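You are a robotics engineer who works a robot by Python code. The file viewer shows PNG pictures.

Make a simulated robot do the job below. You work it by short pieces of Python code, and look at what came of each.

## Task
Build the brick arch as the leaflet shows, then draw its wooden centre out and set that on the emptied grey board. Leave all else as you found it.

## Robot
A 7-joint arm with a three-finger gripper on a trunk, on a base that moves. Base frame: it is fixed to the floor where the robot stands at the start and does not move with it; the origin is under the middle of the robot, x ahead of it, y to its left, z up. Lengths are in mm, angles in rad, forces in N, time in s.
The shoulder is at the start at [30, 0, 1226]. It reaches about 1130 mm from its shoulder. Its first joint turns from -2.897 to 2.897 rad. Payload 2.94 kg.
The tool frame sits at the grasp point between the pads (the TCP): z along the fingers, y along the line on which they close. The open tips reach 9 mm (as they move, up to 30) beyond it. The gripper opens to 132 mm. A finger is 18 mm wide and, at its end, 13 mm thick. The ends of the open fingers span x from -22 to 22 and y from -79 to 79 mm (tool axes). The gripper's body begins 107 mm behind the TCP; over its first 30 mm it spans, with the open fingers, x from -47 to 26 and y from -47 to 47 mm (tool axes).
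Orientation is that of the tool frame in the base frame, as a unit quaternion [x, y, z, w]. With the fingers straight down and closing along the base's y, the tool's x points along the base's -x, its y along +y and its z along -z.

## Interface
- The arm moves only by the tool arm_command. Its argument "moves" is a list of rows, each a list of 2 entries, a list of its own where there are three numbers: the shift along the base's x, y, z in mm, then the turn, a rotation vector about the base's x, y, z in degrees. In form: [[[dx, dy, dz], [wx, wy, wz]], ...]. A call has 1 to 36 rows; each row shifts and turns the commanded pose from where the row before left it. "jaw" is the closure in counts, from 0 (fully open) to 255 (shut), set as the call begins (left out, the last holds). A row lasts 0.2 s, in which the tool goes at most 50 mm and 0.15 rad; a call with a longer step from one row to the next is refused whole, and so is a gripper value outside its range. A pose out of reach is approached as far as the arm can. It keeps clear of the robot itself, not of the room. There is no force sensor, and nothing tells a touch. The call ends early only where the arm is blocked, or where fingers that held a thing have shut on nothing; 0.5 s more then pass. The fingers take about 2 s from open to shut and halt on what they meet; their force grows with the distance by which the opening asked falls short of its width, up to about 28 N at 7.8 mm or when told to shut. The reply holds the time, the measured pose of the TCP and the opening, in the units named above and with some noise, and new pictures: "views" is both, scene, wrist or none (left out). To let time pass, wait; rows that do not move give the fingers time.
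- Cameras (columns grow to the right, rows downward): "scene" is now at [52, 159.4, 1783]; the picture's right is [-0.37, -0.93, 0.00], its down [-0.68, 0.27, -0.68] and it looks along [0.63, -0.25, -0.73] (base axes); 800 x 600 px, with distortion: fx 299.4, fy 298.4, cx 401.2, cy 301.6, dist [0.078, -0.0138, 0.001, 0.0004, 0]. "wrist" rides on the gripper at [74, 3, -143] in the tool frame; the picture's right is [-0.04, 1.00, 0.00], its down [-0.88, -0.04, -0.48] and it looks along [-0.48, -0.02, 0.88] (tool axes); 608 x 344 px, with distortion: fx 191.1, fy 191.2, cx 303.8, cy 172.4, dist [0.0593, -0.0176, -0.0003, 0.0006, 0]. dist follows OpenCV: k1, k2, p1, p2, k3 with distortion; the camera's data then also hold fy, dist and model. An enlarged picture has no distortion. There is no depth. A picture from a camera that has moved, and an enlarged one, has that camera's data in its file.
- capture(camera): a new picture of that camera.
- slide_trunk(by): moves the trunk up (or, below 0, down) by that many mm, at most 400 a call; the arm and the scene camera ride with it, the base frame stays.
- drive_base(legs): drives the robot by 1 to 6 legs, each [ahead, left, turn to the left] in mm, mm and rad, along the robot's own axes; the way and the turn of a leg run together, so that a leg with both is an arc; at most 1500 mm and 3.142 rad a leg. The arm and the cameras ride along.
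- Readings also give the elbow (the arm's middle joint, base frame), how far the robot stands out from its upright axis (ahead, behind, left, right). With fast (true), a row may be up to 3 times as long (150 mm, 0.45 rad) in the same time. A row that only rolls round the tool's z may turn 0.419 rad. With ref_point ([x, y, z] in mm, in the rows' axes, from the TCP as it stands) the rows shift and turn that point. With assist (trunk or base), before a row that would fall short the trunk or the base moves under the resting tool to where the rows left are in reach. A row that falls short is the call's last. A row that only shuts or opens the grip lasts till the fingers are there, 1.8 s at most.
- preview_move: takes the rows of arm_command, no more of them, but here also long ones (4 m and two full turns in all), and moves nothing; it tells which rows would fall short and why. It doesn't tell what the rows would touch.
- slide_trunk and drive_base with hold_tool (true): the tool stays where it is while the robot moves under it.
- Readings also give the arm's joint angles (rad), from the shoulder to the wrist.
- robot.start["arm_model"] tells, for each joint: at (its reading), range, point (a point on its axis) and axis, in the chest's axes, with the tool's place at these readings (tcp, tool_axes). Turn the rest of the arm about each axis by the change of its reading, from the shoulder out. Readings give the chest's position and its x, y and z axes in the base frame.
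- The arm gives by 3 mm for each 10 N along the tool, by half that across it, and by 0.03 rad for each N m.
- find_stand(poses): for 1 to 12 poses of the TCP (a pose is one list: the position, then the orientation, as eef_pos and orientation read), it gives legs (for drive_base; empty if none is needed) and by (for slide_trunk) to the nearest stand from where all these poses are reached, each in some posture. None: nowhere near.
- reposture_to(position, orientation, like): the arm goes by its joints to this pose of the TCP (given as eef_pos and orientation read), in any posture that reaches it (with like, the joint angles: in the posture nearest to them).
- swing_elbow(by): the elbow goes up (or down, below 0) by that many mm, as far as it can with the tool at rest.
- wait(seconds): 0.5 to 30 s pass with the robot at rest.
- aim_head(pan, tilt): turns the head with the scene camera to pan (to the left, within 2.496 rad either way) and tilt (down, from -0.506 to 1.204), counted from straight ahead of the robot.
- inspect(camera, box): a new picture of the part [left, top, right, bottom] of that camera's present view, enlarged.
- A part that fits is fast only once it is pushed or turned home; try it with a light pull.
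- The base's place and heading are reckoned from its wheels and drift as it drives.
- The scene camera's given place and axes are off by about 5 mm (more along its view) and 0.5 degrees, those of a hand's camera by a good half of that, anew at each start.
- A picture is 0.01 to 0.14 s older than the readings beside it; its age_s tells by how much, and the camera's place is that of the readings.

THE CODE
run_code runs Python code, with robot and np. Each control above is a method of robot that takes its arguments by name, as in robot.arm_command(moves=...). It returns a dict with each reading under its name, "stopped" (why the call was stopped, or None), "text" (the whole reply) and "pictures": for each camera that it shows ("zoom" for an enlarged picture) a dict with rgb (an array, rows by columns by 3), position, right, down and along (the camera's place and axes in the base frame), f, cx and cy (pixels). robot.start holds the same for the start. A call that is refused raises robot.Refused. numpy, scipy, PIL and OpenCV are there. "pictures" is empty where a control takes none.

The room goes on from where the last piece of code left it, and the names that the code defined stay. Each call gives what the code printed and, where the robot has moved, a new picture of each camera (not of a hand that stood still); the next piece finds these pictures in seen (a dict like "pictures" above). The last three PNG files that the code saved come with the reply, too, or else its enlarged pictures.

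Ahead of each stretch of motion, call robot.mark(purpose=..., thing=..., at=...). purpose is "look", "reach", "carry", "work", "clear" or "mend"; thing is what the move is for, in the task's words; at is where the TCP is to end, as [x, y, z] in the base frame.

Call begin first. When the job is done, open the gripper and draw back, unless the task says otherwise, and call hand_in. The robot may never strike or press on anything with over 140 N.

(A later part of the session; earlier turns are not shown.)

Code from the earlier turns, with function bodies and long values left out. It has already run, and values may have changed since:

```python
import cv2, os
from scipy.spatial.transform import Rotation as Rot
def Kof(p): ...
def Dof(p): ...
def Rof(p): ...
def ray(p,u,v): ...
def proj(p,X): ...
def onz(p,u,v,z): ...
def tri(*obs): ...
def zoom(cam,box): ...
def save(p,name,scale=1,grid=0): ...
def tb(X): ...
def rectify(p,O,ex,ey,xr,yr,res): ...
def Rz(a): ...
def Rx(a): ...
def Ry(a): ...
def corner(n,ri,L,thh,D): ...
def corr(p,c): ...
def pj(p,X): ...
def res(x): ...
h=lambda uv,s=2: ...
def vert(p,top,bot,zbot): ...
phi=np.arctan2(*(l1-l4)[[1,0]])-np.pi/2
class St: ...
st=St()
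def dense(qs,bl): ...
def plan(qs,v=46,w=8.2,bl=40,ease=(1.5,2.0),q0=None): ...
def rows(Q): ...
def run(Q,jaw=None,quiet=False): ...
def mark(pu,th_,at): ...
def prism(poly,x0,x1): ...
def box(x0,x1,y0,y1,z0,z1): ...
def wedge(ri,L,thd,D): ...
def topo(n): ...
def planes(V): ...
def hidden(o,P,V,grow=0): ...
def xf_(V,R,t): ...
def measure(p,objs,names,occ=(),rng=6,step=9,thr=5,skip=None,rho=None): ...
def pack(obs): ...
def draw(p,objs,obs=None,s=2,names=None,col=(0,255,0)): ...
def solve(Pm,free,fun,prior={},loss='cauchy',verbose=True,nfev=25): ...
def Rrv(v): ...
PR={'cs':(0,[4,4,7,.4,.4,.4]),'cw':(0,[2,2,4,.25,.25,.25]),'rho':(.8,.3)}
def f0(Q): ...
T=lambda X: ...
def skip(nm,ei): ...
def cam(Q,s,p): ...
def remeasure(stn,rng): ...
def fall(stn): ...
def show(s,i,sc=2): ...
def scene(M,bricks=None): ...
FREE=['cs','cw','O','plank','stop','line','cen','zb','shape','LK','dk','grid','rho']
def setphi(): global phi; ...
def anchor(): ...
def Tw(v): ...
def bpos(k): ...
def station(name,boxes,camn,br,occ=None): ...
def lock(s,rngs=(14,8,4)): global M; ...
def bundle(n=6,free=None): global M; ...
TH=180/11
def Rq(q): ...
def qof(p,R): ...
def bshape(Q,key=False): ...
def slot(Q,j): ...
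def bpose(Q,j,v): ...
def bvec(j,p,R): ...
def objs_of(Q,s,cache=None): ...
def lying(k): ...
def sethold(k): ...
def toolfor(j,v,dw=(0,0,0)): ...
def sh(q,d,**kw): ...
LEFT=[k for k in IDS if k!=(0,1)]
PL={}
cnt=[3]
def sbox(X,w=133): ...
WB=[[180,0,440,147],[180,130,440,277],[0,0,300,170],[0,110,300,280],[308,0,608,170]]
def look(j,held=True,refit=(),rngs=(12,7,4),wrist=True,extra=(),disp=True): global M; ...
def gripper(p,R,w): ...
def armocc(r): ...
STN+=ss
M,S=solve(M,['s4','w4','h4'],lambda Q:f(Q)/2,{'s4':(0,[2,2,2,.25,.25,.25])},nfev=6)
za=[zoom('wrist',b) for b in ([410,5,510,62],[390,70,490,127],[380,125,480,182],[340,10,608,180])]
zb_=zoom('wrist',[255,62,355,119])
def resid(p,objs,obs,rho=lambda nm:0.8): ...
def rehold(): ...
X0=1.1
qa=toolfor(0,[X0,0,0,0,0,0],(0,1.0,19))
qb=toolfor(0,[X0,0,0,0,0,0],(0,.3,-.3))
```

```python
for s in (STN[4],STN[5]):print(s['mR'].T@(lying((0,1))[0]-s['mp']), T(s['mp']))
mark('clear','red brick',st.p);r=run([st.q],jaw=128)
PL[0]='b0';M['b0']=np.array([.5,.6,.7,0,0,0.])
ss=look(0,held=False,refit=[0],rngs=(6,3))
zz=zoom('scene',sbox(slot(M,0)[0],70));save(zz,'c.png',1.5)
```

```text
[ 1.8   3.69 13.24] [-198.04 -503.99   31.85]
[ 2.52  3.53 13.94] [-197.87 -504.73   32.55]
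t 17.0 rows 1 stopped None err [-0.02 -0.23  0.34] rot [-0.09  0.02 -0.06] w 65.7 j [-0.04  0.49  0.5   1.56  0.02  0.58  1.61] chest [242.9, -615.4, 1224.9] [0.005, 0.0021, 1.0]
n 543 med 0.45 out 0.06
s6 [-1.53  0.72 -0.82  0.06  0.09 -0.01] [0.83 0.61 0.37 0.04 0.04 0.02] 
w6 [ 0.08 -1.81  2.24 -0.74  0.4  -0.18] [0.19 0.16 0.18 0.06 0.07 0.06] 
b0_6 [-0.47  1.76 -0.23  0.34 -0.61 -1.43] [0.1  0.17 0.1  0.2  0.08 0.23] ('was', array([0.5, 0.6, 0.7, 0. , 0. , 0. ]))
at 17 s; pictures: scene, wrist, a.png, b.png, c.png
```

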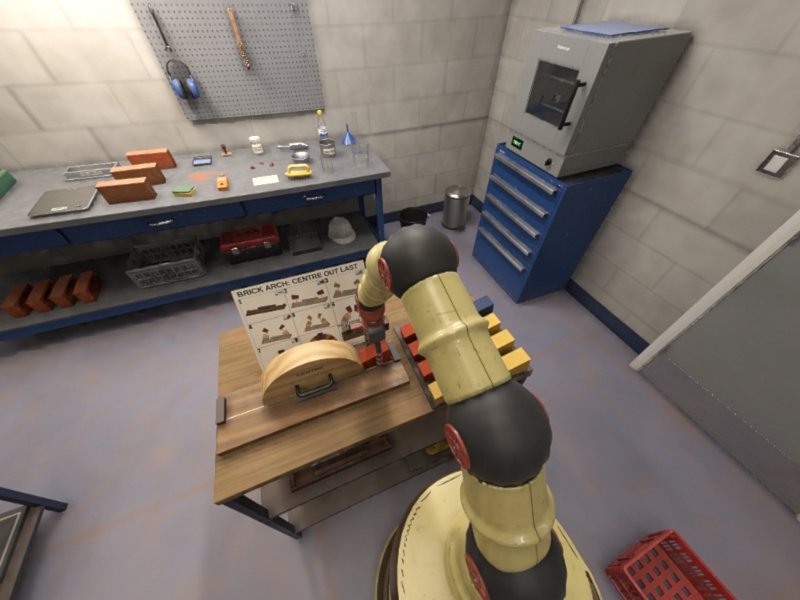

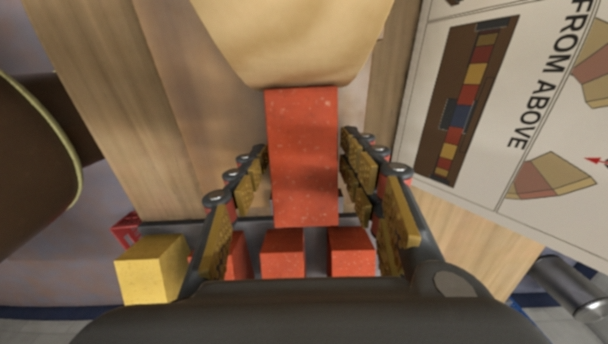

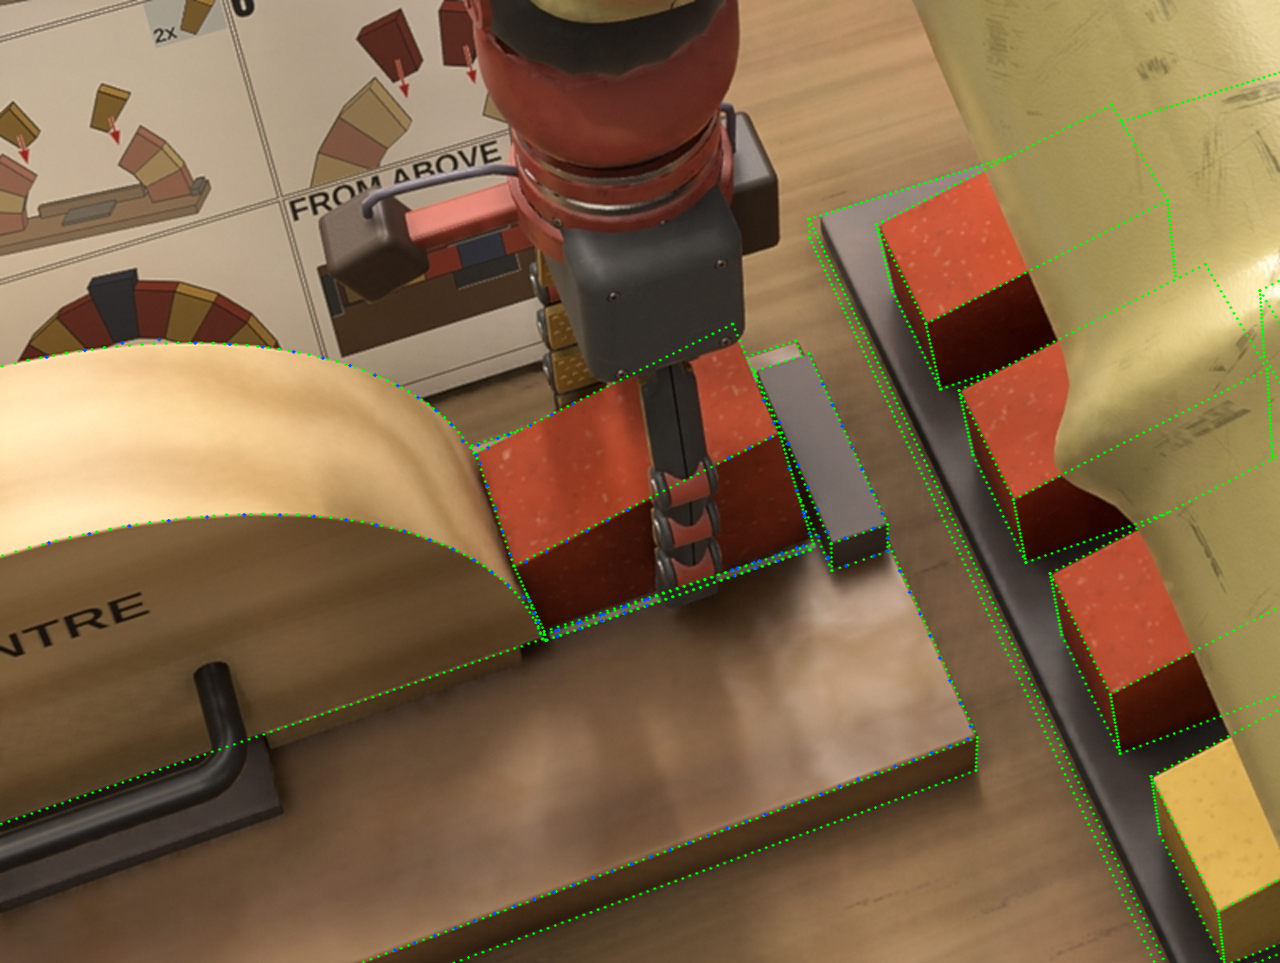

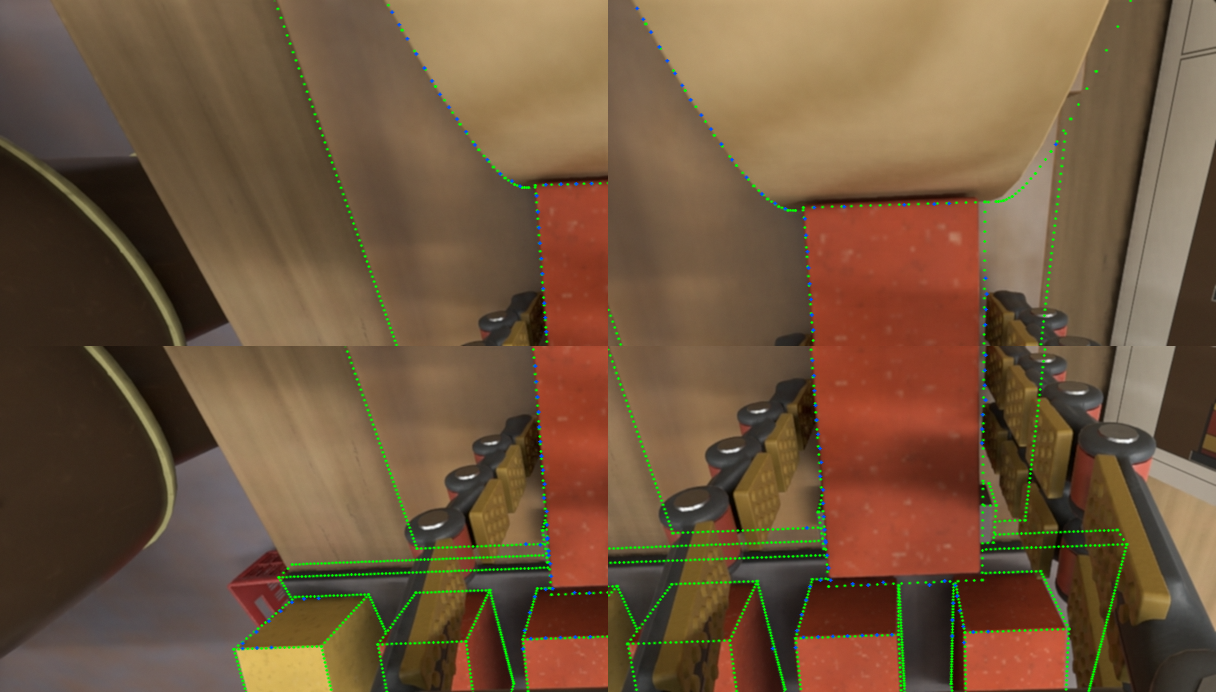

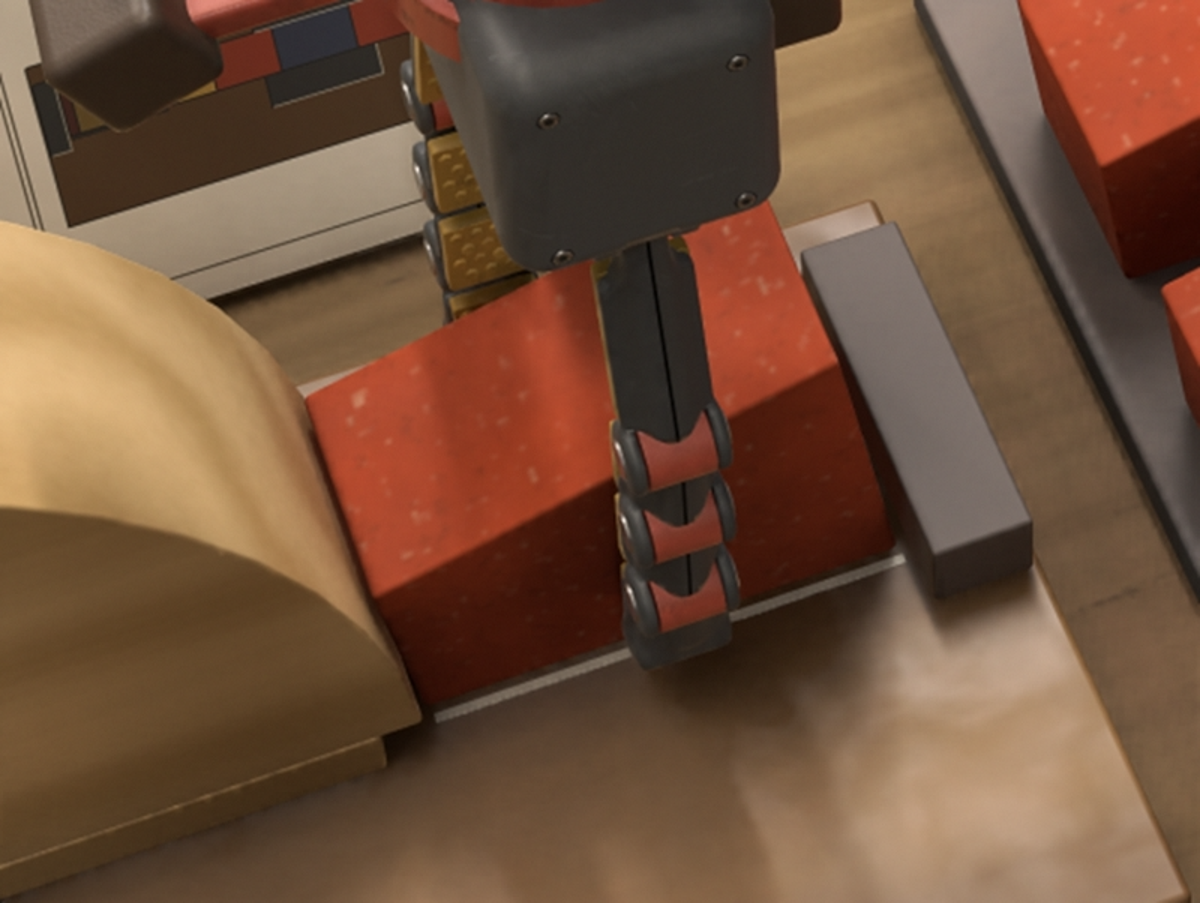

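```python
_zoom=zoom
def feat(p):
    im=cv2.GaussianBlur(p['rgb'].astype(np.float32),(0,0),0.7);p['_g']=(im*.5+im/(im.sum(2,keepdims=True)+30)*220).astype(np.float32);return p
def zoom(c,b): return feat(_zoom(c,b))
BIAS=np.array([-3.5,0,0])
def grasp_q(k,alpha,back=49.7,hc=28.5,ext=14):
    a=np.radians(alpha);return np.r_[bpos(k)+Rz(phi)@(np.array([0,-back-ext*np.sin(a),hc+ext*np.cos(a)])+BIAS),0,alpha,0]
ss0=ss
g=grasp_q((1,1),0);zc=M['O'][2]+130
mark('reach','red brick',g)
Q=plan([sh(st.q,(0,0,0),z=zc),sh(g,(0,0,0),z=zc),g],bl=[26,32],v=40,ease=(2,4.5));print(np.array([T(q[:3]) for q in Q]))
r=run(Q,jaw=134)
def graspcheck(k):
    global M
    cnt[0]+=1;s=station('w%d'%cnt[0],WB+[[308,110,608,280]],'wrist',LEFT);PR[s['k']]=(0,[1,1,1,.15,.15,.15]);lock(s)
    pc=cam(M,s,s['v'][0]);p,R=lying(k);Rc=Rof(pc);st.C=(Rc@(p-pc['position']),Rc@R)
    print('brick in camera',st.C[0],'in tool',st.mR.T@(p-st.mp));st.gs=s
    save(np.vstack([np.hstack([show(s,0,1),show(s,4,1)]),np.hstack([show(s,1,1),show(s,5,1)])]),'a.png');return s
s=graspcheck((1,1))
for s_ in (STN[4],STN[5]):
    pc=cam(M,s_,s_['v'][0]);print(Rof(pc)@(lying((0,1))[0]-pc['position']))
pc=cam(M,STN[7],STN[7]['v'][0]);print('held',Rof(pc)@(bpose(M,0,M['h4'])[0]-pc['position']))
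```

```text
[[  -3.52 -210.     55.52]
 [  -3.52 -210.     83.83]
 [  -4.92 -213.67  120.28]
 [ -16.97 -245.45  130.  ]
 [ -30.15 -280.19  130.  ]
 [ -43.33 -314.92  130.  ]
 [ -56.51 -349.66  130.  ]
 [ -69.69 -384.39  130.  ]
 [ -82.86 -419.13  130.  ]
 [ -96.04 -453.86  130.  ]
 [-109.16 -488.43  128.14]
 [-115.69 -505.65   99.04]
 [-115.7  -505.66   69.97]
 [-115.7  -505.66   48.97]
 [-115.7  -505.66   36.05]
 [-115.7  -505.66   31.2 ]]
t 21.1 rows 16 stopped None err [-0.42 -0.8  -1.16] rot [0.01 0.16 0.05] w 62.3 j [ 0.52  0.42  0.57  1.65 -0.    0.5   1.06] chest [241.7, -618.8, 1224.7] [0.0046, -0.0005, 1.0]
w7 [ 0.78  0.68  0.76 -0.08 -0.11  0.01]
brick in camera [  1.66 -18.17 163.64] in tool [ 4.28  3.96 11.41]
[  1.42 -15.99 167.72]
[  0.89 -16.27 167.28]
held [  0.04 -16.26 167.48]
at 21 s; pictures: scene, wrist, a.png
```

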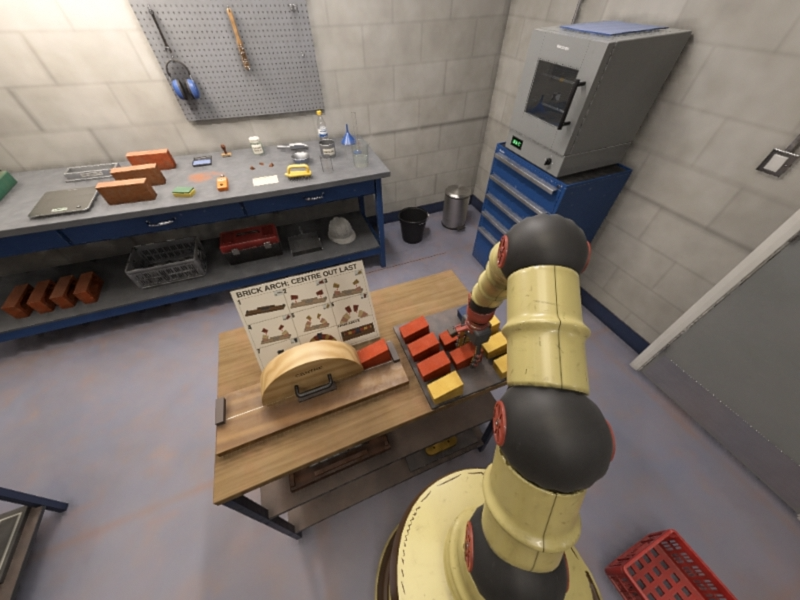

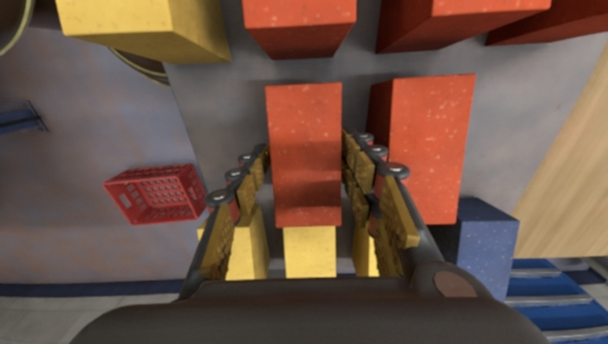

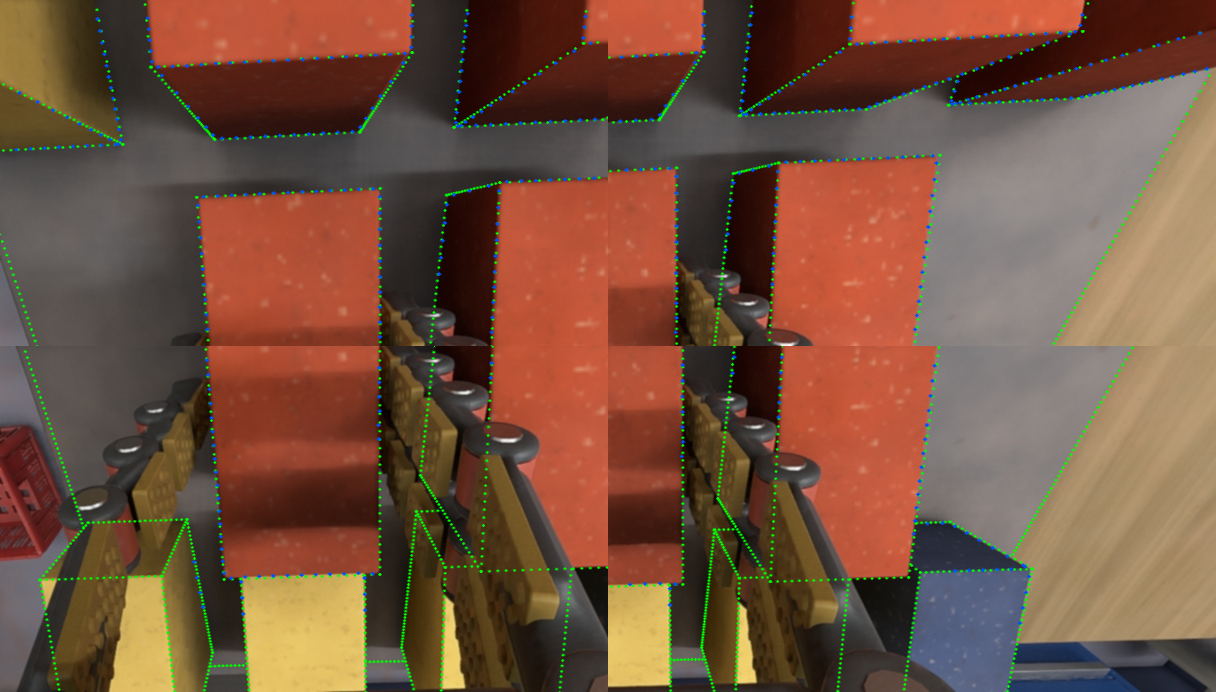

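```python
BIAS=np.array([-2.3,0,0]);STN.append(st.gs)
def edgepts(V,step=6):
    E=topo(len(V)//2)[1];return np.vstack([V[a]+np.linspace(0,1,max(2,int(np.linalg.norm(V[b]-V[a])/step)+1))[:,None]*(V[b]-V[a]) for a,b,_,_ in E])
def sdist(P,V):
    N,d=planes(V);return (P@N.T-d).max(1).min()
def clearance(Q,w=50,held=True,key=False,q0=None,sub=2,ign=()):
    ob=objs_of(M,dict(br=LEFT,pl=PL));Rw=Rz(phi);Ow=M['O'][:3]
    ob['handle']=xf_(box(-80,-30,-58,58,50,68),Rw,Ow)
    ob['leaflet']=xf_(prism([(100,-24),(255,235),(262,235),(262,-24)],-270,170),Rw@Rz(-np.pi/2)@np.diag([-1,1,1]),Ow)
    for k in ign:ob.pop(k,None)
    out=[];prev=st.q if q0 is None else q0
    for q in Q:
        best=[(999,''),(999,'')]
        for t in np.arange(1,sub+1)/sub:
            qq=prev+(q-prev)*t;R=Rq(qq);G=gripper(qq[:3],R,w);sets=[G]
            if held:sets.append([xf_(bshape(M,key),R@st.H[1],qq[:3]+R@st.H[0])])
            for i,Gs in enumerate(sets):
                P=np.vstack([edgepts(V) for V in Gs])
                for k,V in ob.items():
                    d=sdist(P,V)
                    if d<best[i][0]:best[i]=(round(d,1),k)
        out.append(best);prev=q
    print(' | '.join('%.0f %s / %.0f %s'%(b[0][0],b[0][1],b[1][0],b[1][1]) if held else '%.0f %s'%b[0] for b in out))
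    return min(b[0][0] for b in out),min(b[1][0] for b in out[1:] or out)
def grab(k):
    r=run([st.q],jaw=255);assert 47<r['width']<52,r['width']
    p,R=lying(k);st.H=(st.mR.T@(p-st.mp),st.R.T@R);st.H[0][1]=1.0;LEFT.remove(k)
    st.C[0][0]=0.04+(st.C[0][0]-st.C[0][0])
M['b0_6']=np.array([.6,.6,.3,0,-.3,0.])
grab((1,1))
qh=toolfor(10,[X0,0,0,0,0,0],(0,4,40));print(qh)
z0=M['O'][2]
up=sh(st.q,(0,0,115));a=np.r_[Tw([-70,-190,228]),62,0,0];b=np.r_[Tw([-15,120,228]),140,0,0];ov=sh(qh,(0,8,85))
Q=plan([up,a,b,ov,qh],bl=[30,150,100,40],v=44,ease=(2,3.5));print(len(Q));print(clearance(Q));print(robot.preview_move(moves=rows(Q))['text'])
```

```text
t 22.5 rows 1 stopped None err [-0.41 -0.7  -1.26] rot [0.01 0.16 0.21] w 49.6 j [0.52 0.42 0.57 1.65 0.   0.5  1.06] chest [242.1, -618.7, 1224.6] [0.0049, -0.0003, 1.0]
[762.75 -51.96 956.25 180.     0.     0.  ]
29
14 (2, 1) / 7 board | 14 (2, 1) / 15 (1, 2) | 14 (2, 1) / 26 (1, 2) | 46 (2, 0) / 25 (1, 0) | 50 (1, 0) / 42 (1, 0) | 66 (0, 0) / 50 (1, 0) | 75 0 / 68 0 | 65 0 / 62 0 | 76 0 / 65 0 | 83 0 / 72 0 | 80 cen / 76 cen | 63 cen / 63 cen | 51 cen / 50 cen | 43 cen / 40 cen | 38 cen / 31 cen | 37 cen / 27 cen | 37 cen / 27 cen | 37 cen / 27 cen | 37 cen / 26 cen | 37 cen / 26 cen | 41 cen / 27 cen | 47 cen / 29 cen | 54 cen / 32 cen | 63 cen / 36 cen | 72 cen / 40 cen | 65 cen / 37 cen | 50 cen / 22 cen | 39 stopL / 14 cen | 32 stopL / 12 cen
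(np.float64(13.6), np.float64(11.7))
every row is in reach
at 23 s; pictures: scene, wrist
```

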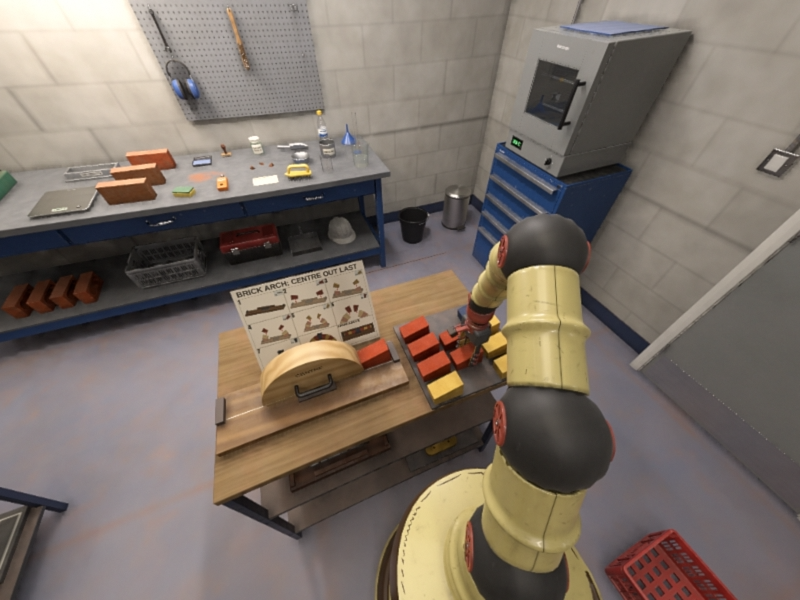

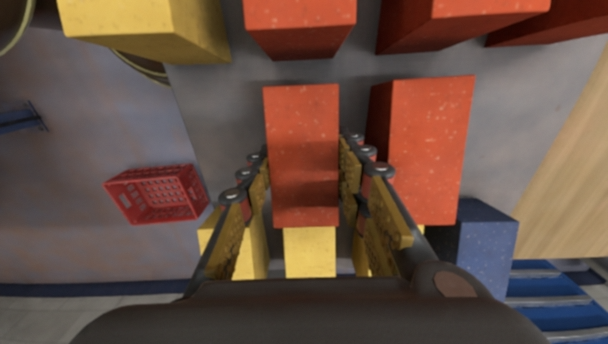

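```python
def look(j,held=True,refit=(),rngs=(14,8,4),wrist=True,extra=(),disp=True,sr=.3):
    global M
    cnt[0]+=1;n=cnt[0];pl=dict(PL);fr=[];oc=armocc(st.r)
    seen['scene']=robot.capture(camera='scene')['pictures']['scene']
    ss=[station('s%d'%n,[sbox(slot(M,j)[0]),sbox(Tw([0,0,100]),230)]+list(extra),'scene',LEFT,oc)]
    if wrist:ss.append(station('w%d'%n,WB,'wrist',LEFT))
    pr={s['k']:(0,[2,2,2,.25,.25,.25] if s['c']=='cw' else [1,1,1,.1,.1,.1]) for s in ss}
    if wrist:PR[ss[1]['k']]=(0,[1,1,1,.15,.15,.15])
    if held:
        hk='h%d'%n;pc=cam(M,ss[1],ss[1]['v'][0]);Rc=Rof(pc);M[hk]=bvec(j,pc['position']+Rc.T@st.C[0],Rc.T@st.C[1]);pl[j]=hk;fr.append(hk);pr[hk]=(M[hk].copy(),[5,5,5,2,2,2]);PR[hk]=pr[hk]
    for i in refit:
        key='b%d_%d'%(i,n);M[key]=M[PL[i]].copy();pl[i]=PL[i]=key;fr.append(key);pr[key]=(M[key].copy(),[3,2,3,sr,1,sr]);PR[key]=pr[key]
    for s in ss:s['pl']=pl
    def inhand(Q):
        pc=cam(Q,ss[1],ss[1]['v'][0]);Rc=np.array([pc['right'],pc['down'],pc['along']]);p,R=bpose(Q,j,Q[hk]);R=R if j<=5 else R@Rz(np.pi)
        return np.r_[Rc@(p-pc['position'])-st.C[0],np.degrees(Rot.from_matrix(Rc@R@st.C[1].T).as_rotvec())]
    for rng in rngs:
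        remeasure(ss,rng);f=fall(ss)
        ff=(lambda Q:np.r_[f(Q)/(rng/4),np.repeat(inhand(Q)/[.6,.6,.6,.4,.3,.3],9)]) if held else (lambda Q:f(Q)/(rng/4))
        M,S=solve(M,[s['k'] for s in ss]+fr,ff,pr,verbose=rng==rngs[-1],nfev=6)
    for k in [s['k'] for s in ss]+fr:print(k,M[k],S[k], ('was',pr[k][0]) if k in fr else '')
    if held:
        p,R=bpose(M,j,M[pl[j]]);st.held=(p,R if j<=5 else R@Rz(np.pi));print('held offset (table axes)',Rz(phi).T@(p-slot(M,j)[0]),'in-hand change',inhand(M))
    st.ss=ss;st.fr=fr
    if disp:
        save(show(ss[0],0,1.5),'a.png')
        if wrist:save(np.vstack([np.hstack([show(ss[1],2,1),show(ss[1],0,1)]),np.hstack([show(ss[1],4,1),show(ss[1],1,1)])]),'b.png')
    return ss
mark('carry','red brick',toolfor(10,np.zeros(6)));r=run(Q)
ss=look(10,refit=[0],rngs=(24,14,8,4),extra=[[320,310,453,410]])
```

```text
t 29.5 rows 29 stopped None err [ 1.29 -1.5   0.15] rot [-0.18 -0.15  0.05] w 49.6 j [-0.65  0.81  0.32  1.07 -0.    0.94 -0.91] chest [242.4, -610.2, 1224.1] [0.005, 0.006, 1.0]
n 593 med 0.28 out 0.04
s8 [-0.49  0.54 -0.07  0.03  0.01  0.  ] [0.73 0.66 0.27 0.04 0.04 0.01] 
w8 [-6.76 -2.02 -1.53  0.1  -0.31 -0.04] [0.37 0.37 0.69 0.16 0.12 0.19] 
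h8 [  9.15 -39.36   6.96  -0.29   0.28  -0.2 ] [0.28 0.65 0.17 0.19 0.2  0.16] ('was', array([  1.33, -38.65,   9.51,  -0.15,   0.09,   0.08]))
b0_8 [ 0.87  1.07 -0.64  0.04 -0.19  0.11] [1.04 1.56 0.22 0.24 0.33 0.22] ('was', array([ 0.6,  0.6,  0.3,  0. , -0.3,  0. ]))
held offset (table axes) [ 9.15  1.29 39.95] in-hand change [-0.26  0.46  0.18  0.02 -0.02  0.12]
at 29 s; pictures: scene, wrist, a.png, b.png
```

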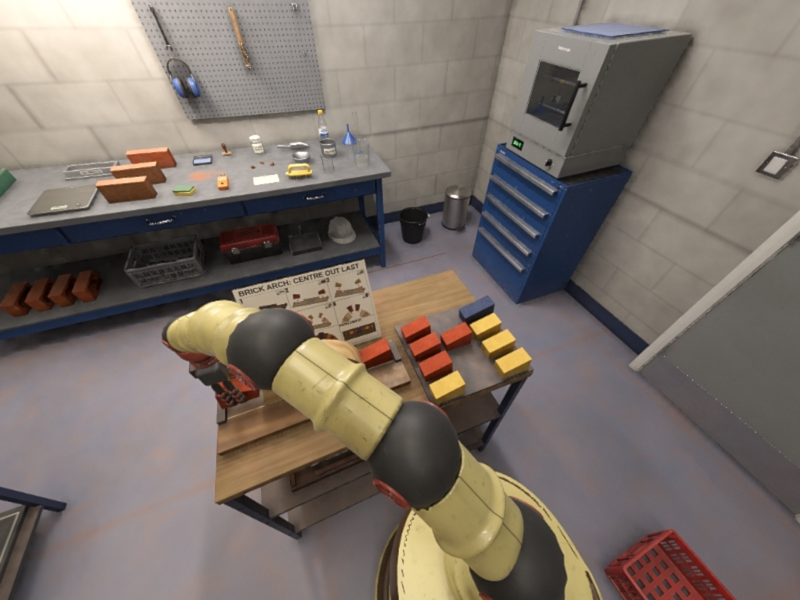

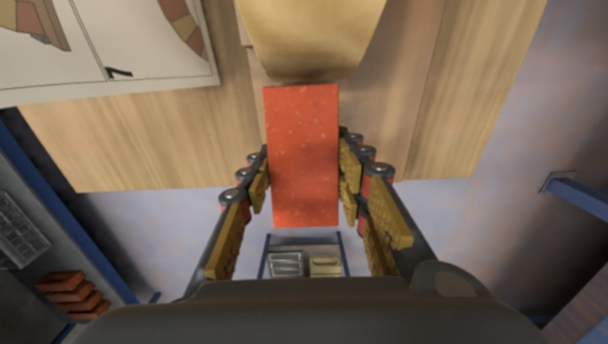

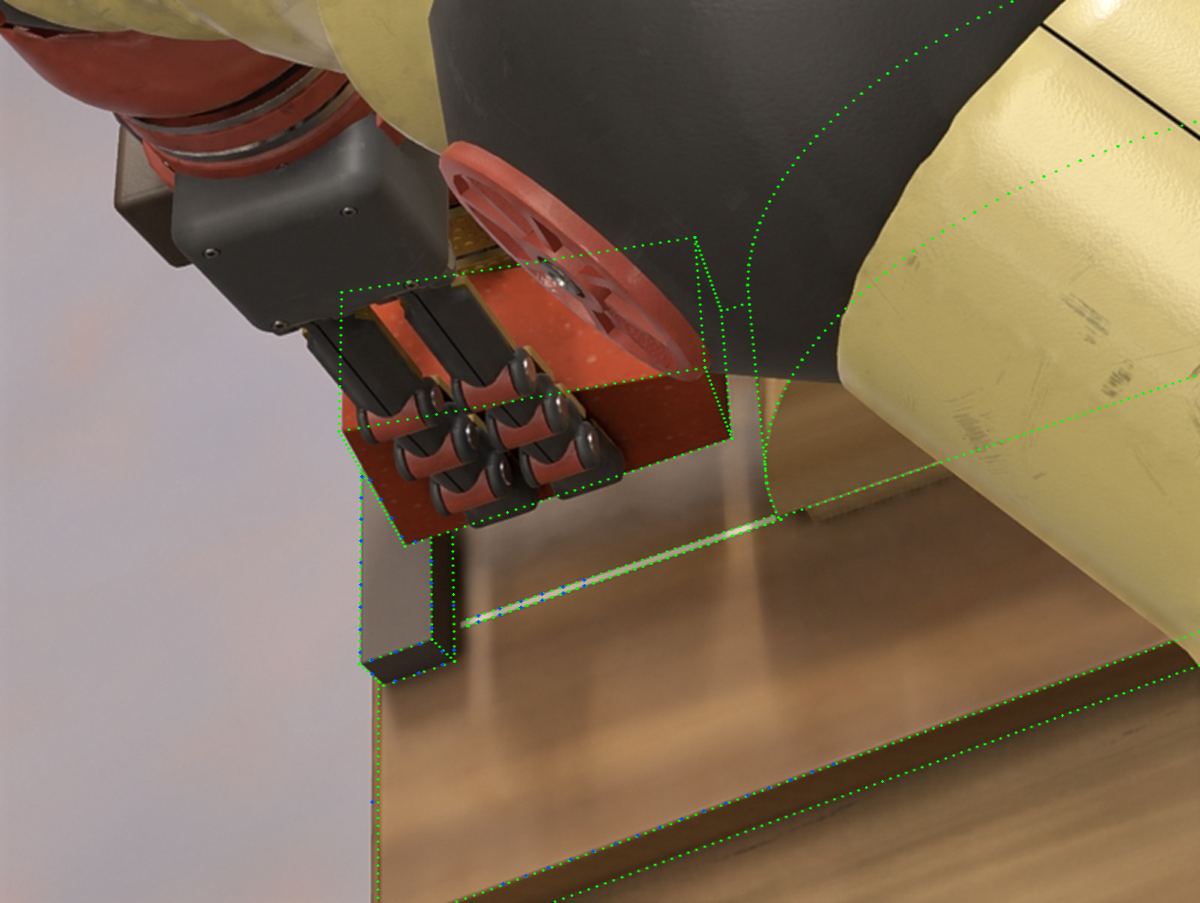

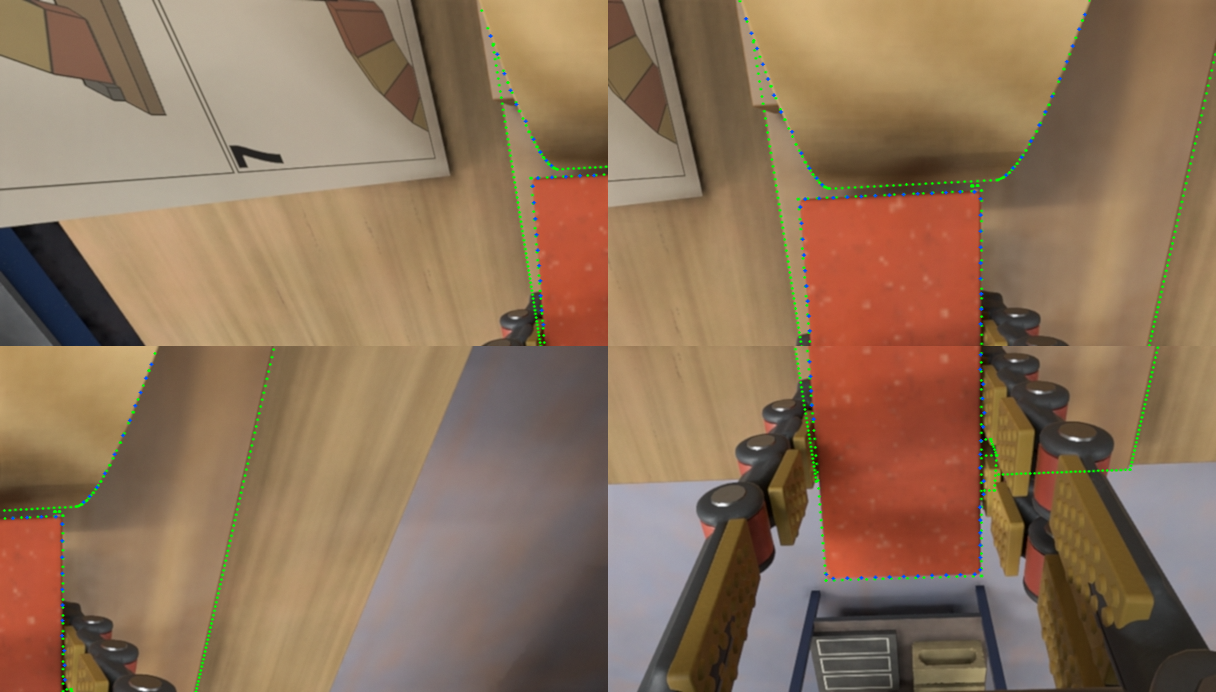

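```python
STN+=[ss[1]];bundle(5);setphi()
st.held=bpose(M,10,M['h8']);st.held=(st.held[0],st.held[1]@Rz(np.pi));rehold();print(st.H)
print('pick', [s['mR'].T@(lying(k)[0]-s['mp']) for s,k in ((STN[4],(0,1)),(STN[8],(1,1)))])
qa=toolfor(10,[X0,0,0,0,0,0],(0,-1.2,22));qb=toolfor(10,[X0,0,0,0,0,0],(0,-.5,5));print(st.q,qa,qb)
r=run(plan([qa,qb],v=12,bl=3,ease=(1,2)))
ss=look(10)
```

```text
n 7096 med 0.19 out 0.01
cs [-0.32 -4.52 -1.25  0.18 -0.14  0.05] [0.94 1.86 2.03 0.05 0.07 0.07]
cw [ 0.88  4.6   3.66 -0.08  0.07 -0.16] [0.53 1.28 2.35 0.05 0.06 0.08]
O [ 795.99 -263.6   876.61   10.89] [0.56 0.5  2.64 0.07]
plank [-118.66   60.92  287.45   23.68] [0.04 0.07 0.09 3.  ]
stop [-38.56  41.39 264.31 285.93  17.97] [0.08 0.16 0.08 0.09 0.13]
line [160.59 259.99   1.16] [3.   3.   0.03]
cen [-33.87  35.71 158.67  -0.19   0.86  -0.03] [0.05 0.06 0.07 0.05 0.13 0.02]
zb 865.3830702628403 [2.64]
shape [ 46.03 101.03  16.36  50.  ] [0.05 0.02 0.   0.01]
LK 126.41828221210032 [0.19]
dk [0.01 0.04] [0.06 0.11]
grid [-194.29   82.1  -333.73 -122.18] [0.08 0.02 0.09 0.03]
rho -0.17377396450320243 [0.07]
s0 [-0.21 -0.08 -0.04 -0.01 -0.01  0.01] [0.59 0.57 0.39 0.05 0.05 0.05]
w0 [ 0.66  1.68  0.52 -0.05 -0.08 -0.04] [0.77 0.65 0.42 0.06 0.05 0.05]
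s1 [ 0.24 -0.33  0.3  -0.01 -0.01 -0.  ] [0.5  0.49 0.39 0.05 0.05 0.05]
w1 [ 1.12  0.33  0.23  0.04  0.09 -0.03] [0.44 0.44 0.38 0.06 0.06 0.05]
w2 [ 0.19  0.3  -1.13 -0.01  0.01  0.02] [0.44 0.43 0.38 0.06 0.05 0.05]
w3 [ 0.24 -0.24  0.2  -0.08  0.14  0.1 ] [0.44 0.43 0.39 0.06 0.06 0.05]
s4 [-0.21  0.24 -0.28  0.02  0.01 -0.  ] [0.52 0.5  0.42 0.05 0.05 0.05]
w4 [-1.61 -0.45 -0.4   0.16  0.19  0.  ] [0.54 0.49 0.41 0.07 0.07 0.06]
w7 [ 1.01  0.41  0.61 -0.07 -0.06  0.01] [0.44 0.43 0.38 0.06 0.06 0.05]
w8 [-1.02  0.05 -0.36  0.06 -0.15 -0.07] [0.89 0.8  0.51 0.1  0.1  0.07]
(array([ 4.95, -1.85,  9.8 ]), array([[ 0.  ,  0.14, -0.99],
       [ 1.  ,  0.  ,  0.  ],
       [ 0.  , -0.99, -0.14]]))
pick [array([ 2.44,  3.29, 11.64]), array([5.47, 3.55, 9.81])]
[762.75 -51.96 956.25 179.61   0.     0.  ] [755.33 -55.98 938.33 179.92  -0.29  -0.16] [755.19 -55.29 921.33 179.92  -0.29  -0.16]
t 31.0 rows 5 stopped None err [ 0.46 -1.32  1.47] rot [-0.18  0.08  0.07] w 49.6 j [-0.65  0.83  0.35  1.08  0.01  0.88 -0.92] chest [242.2, -610.2, 1224.1] [0.0048, 0.006, 1.0]
n 375 med 0.24 out 0.03
s9 [-0.54  0.33 -0.22  0.02  0.02  0.01] [0.8  0.82 0.43 0.05 0.04 0.02] 
w9 [-0.54  1.81 -0.08 -0.02 -0.18  0.01] [0.26 0.21 0.5  0.11 0.1  0.12] 
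h9 [-0.44 -6.24  0.34 -0.07 -0.17  0.35] [0.16 0.48 0.12 0.15 0.12 0.15] ('was', array([-1.85, -5.49, -1.82, -0.09, -0.31,  0.49]))
held offset (table axes) [-0.44 -0.56  6.22] in-hand change [-0.26  0.48  0.14 -0.02  0.01  0.08]
at 31 s; pictures: scene, wrist, a.png, b.png
```

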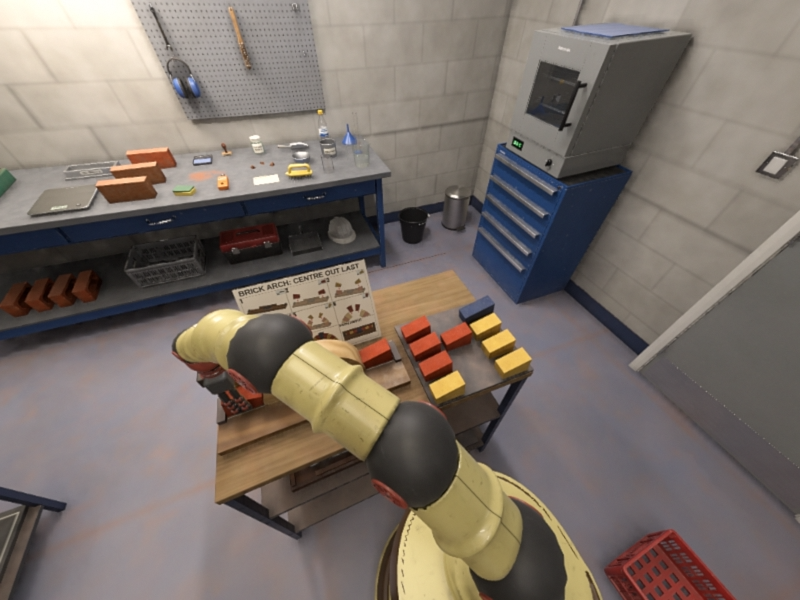

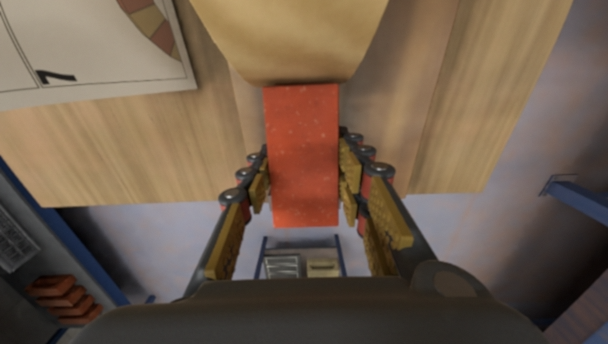

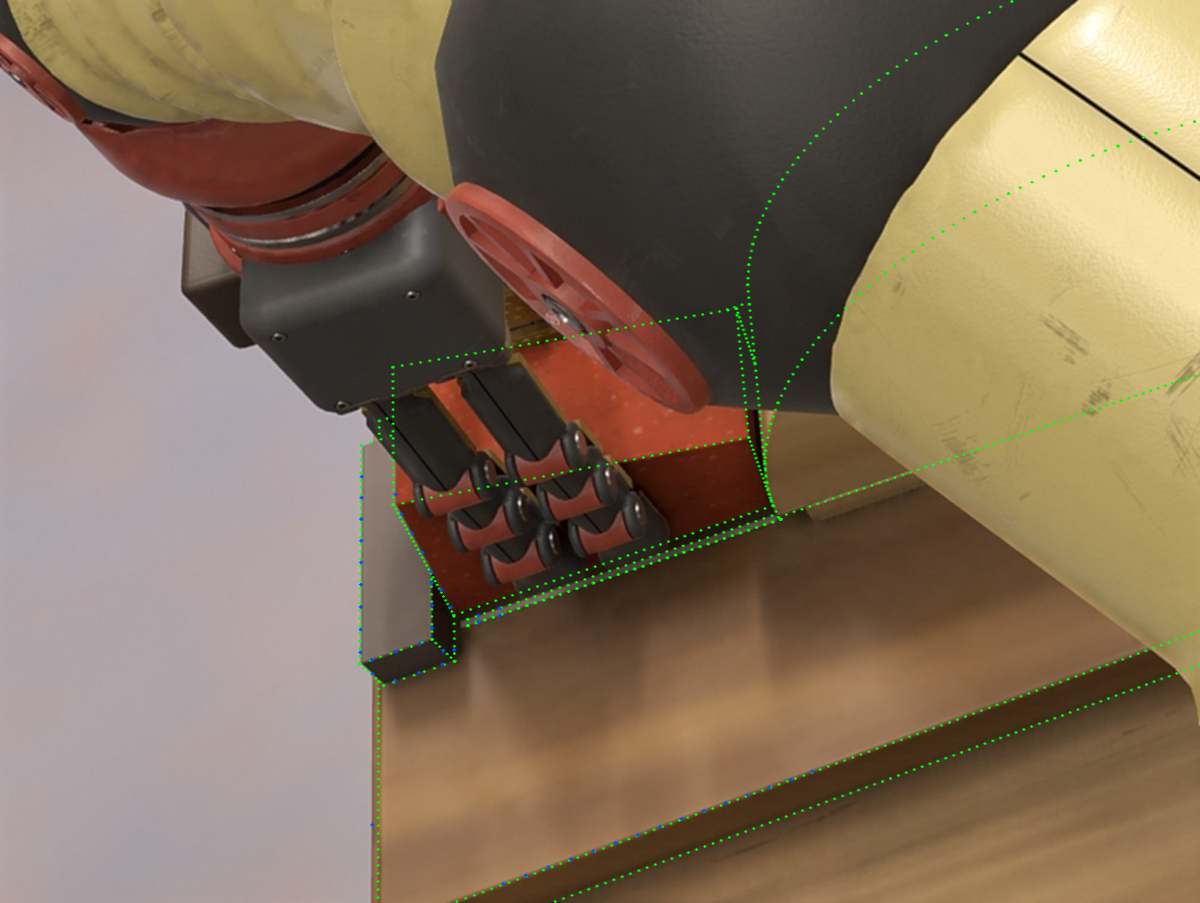

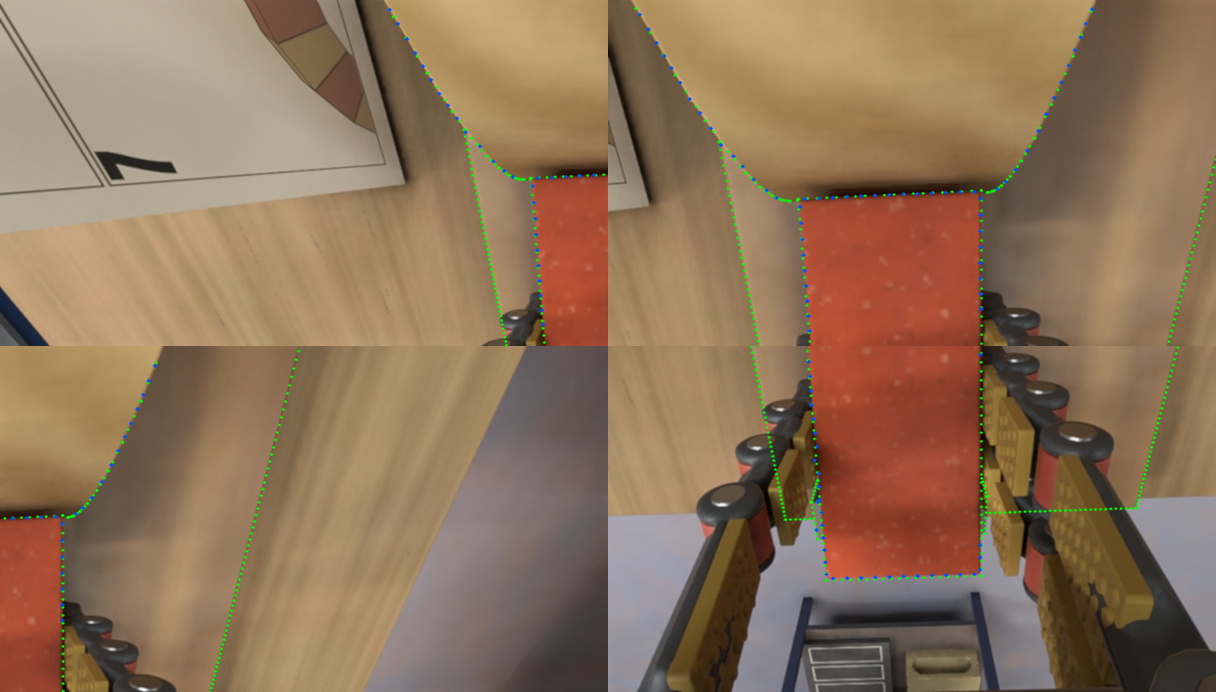

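```python
X0=0.9
rehold();qb=toolfor(10,[X0,0,0,0,0,0],(0,-.3,-.3))
r=run(plan([qb],v=6,ease=(0,2)))
ss=look(10,disp=False);v=M[st.fr[0]]
def release(j,thing):
    mark('clear',thing,st.p);v=M[st.fr[0]].copy();run([st.q],jaw=128)
    v[3]=0;v[5]=0;PL[j]='b%d'%j;M[PL[j]]=v
if abs(v[1])<1.3 and abs(v[2])<1.2:
    release(10,'red brick');ss=look(10,held=False,refit=[10])
```

```text
t 31.8 rows 3 stopped None err [-0.05 -1.11  2.59] rot [-0.05 -0.02 -0.29] w 49.6 j [-0.65  0.83  0.35  1.08  0.01  0.87 -0.91] chest [240.3, -610.8, 1224.1] [0.0044, 0.006, 1.0]
n 383 med 0.26 out 0.04
s10 [-0.45  0.32 -0.09  0.02  0.02  0.02] [0.8  0.82 0.43 0.05 0.04 0.02] 
w10 [-2.35 -0.86  0.36  0.26  0.12 -0.08] [0.25 0.22 0.54 0.13 0.11 0.17] 
h10 [ 1.53 -0.96  0.49 -0.1   0.08  0.05] [0.26 0.52 0.12 0.16 0.18 0.14] ('was', array([-0.69, -1.72,  1.49,  0.18,  0.12, -0.1 ]))
held offset (table axes) [1.53 0.35 1.02] in-hand change [-0.24  0.5   0.15  0.02  0.01  0.09]
t 32.7 rows 1 stopped None err [-0.11 -0.9   1.69] rot [ 0.04  0.05 -0.29] w 65.7 j [-0.65  0.83  0.35  1.08  0.    0.87 -0.91] chest [240.4, -611.3, 1224.0] [0.0044, 0.0056, 1.0]
n 333 med 0.25 out 0.03
s11 [-0.25  0.27  0.09  0.02  0.01  0.01] [0.81 0.83 0.44 0.05 0.04 0.02] 
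w11 [-1.53  0.02  1.1   0.03 -0.04 -0.1 ] [0.24 0.16 0.42 0.09 0.09 0.13] 
b10_11 [ 1.31 -1.    0.59 -0.2   0.23 -0.07] [0.18 0.41 0.12 0.17 0.13 0.24] ('was', array([ 1.53, -0.96,  0.49,  0.  ,  0.08,  0.  ]))
at 33 s; pictures: scene, wrist, a.png, b.png
```

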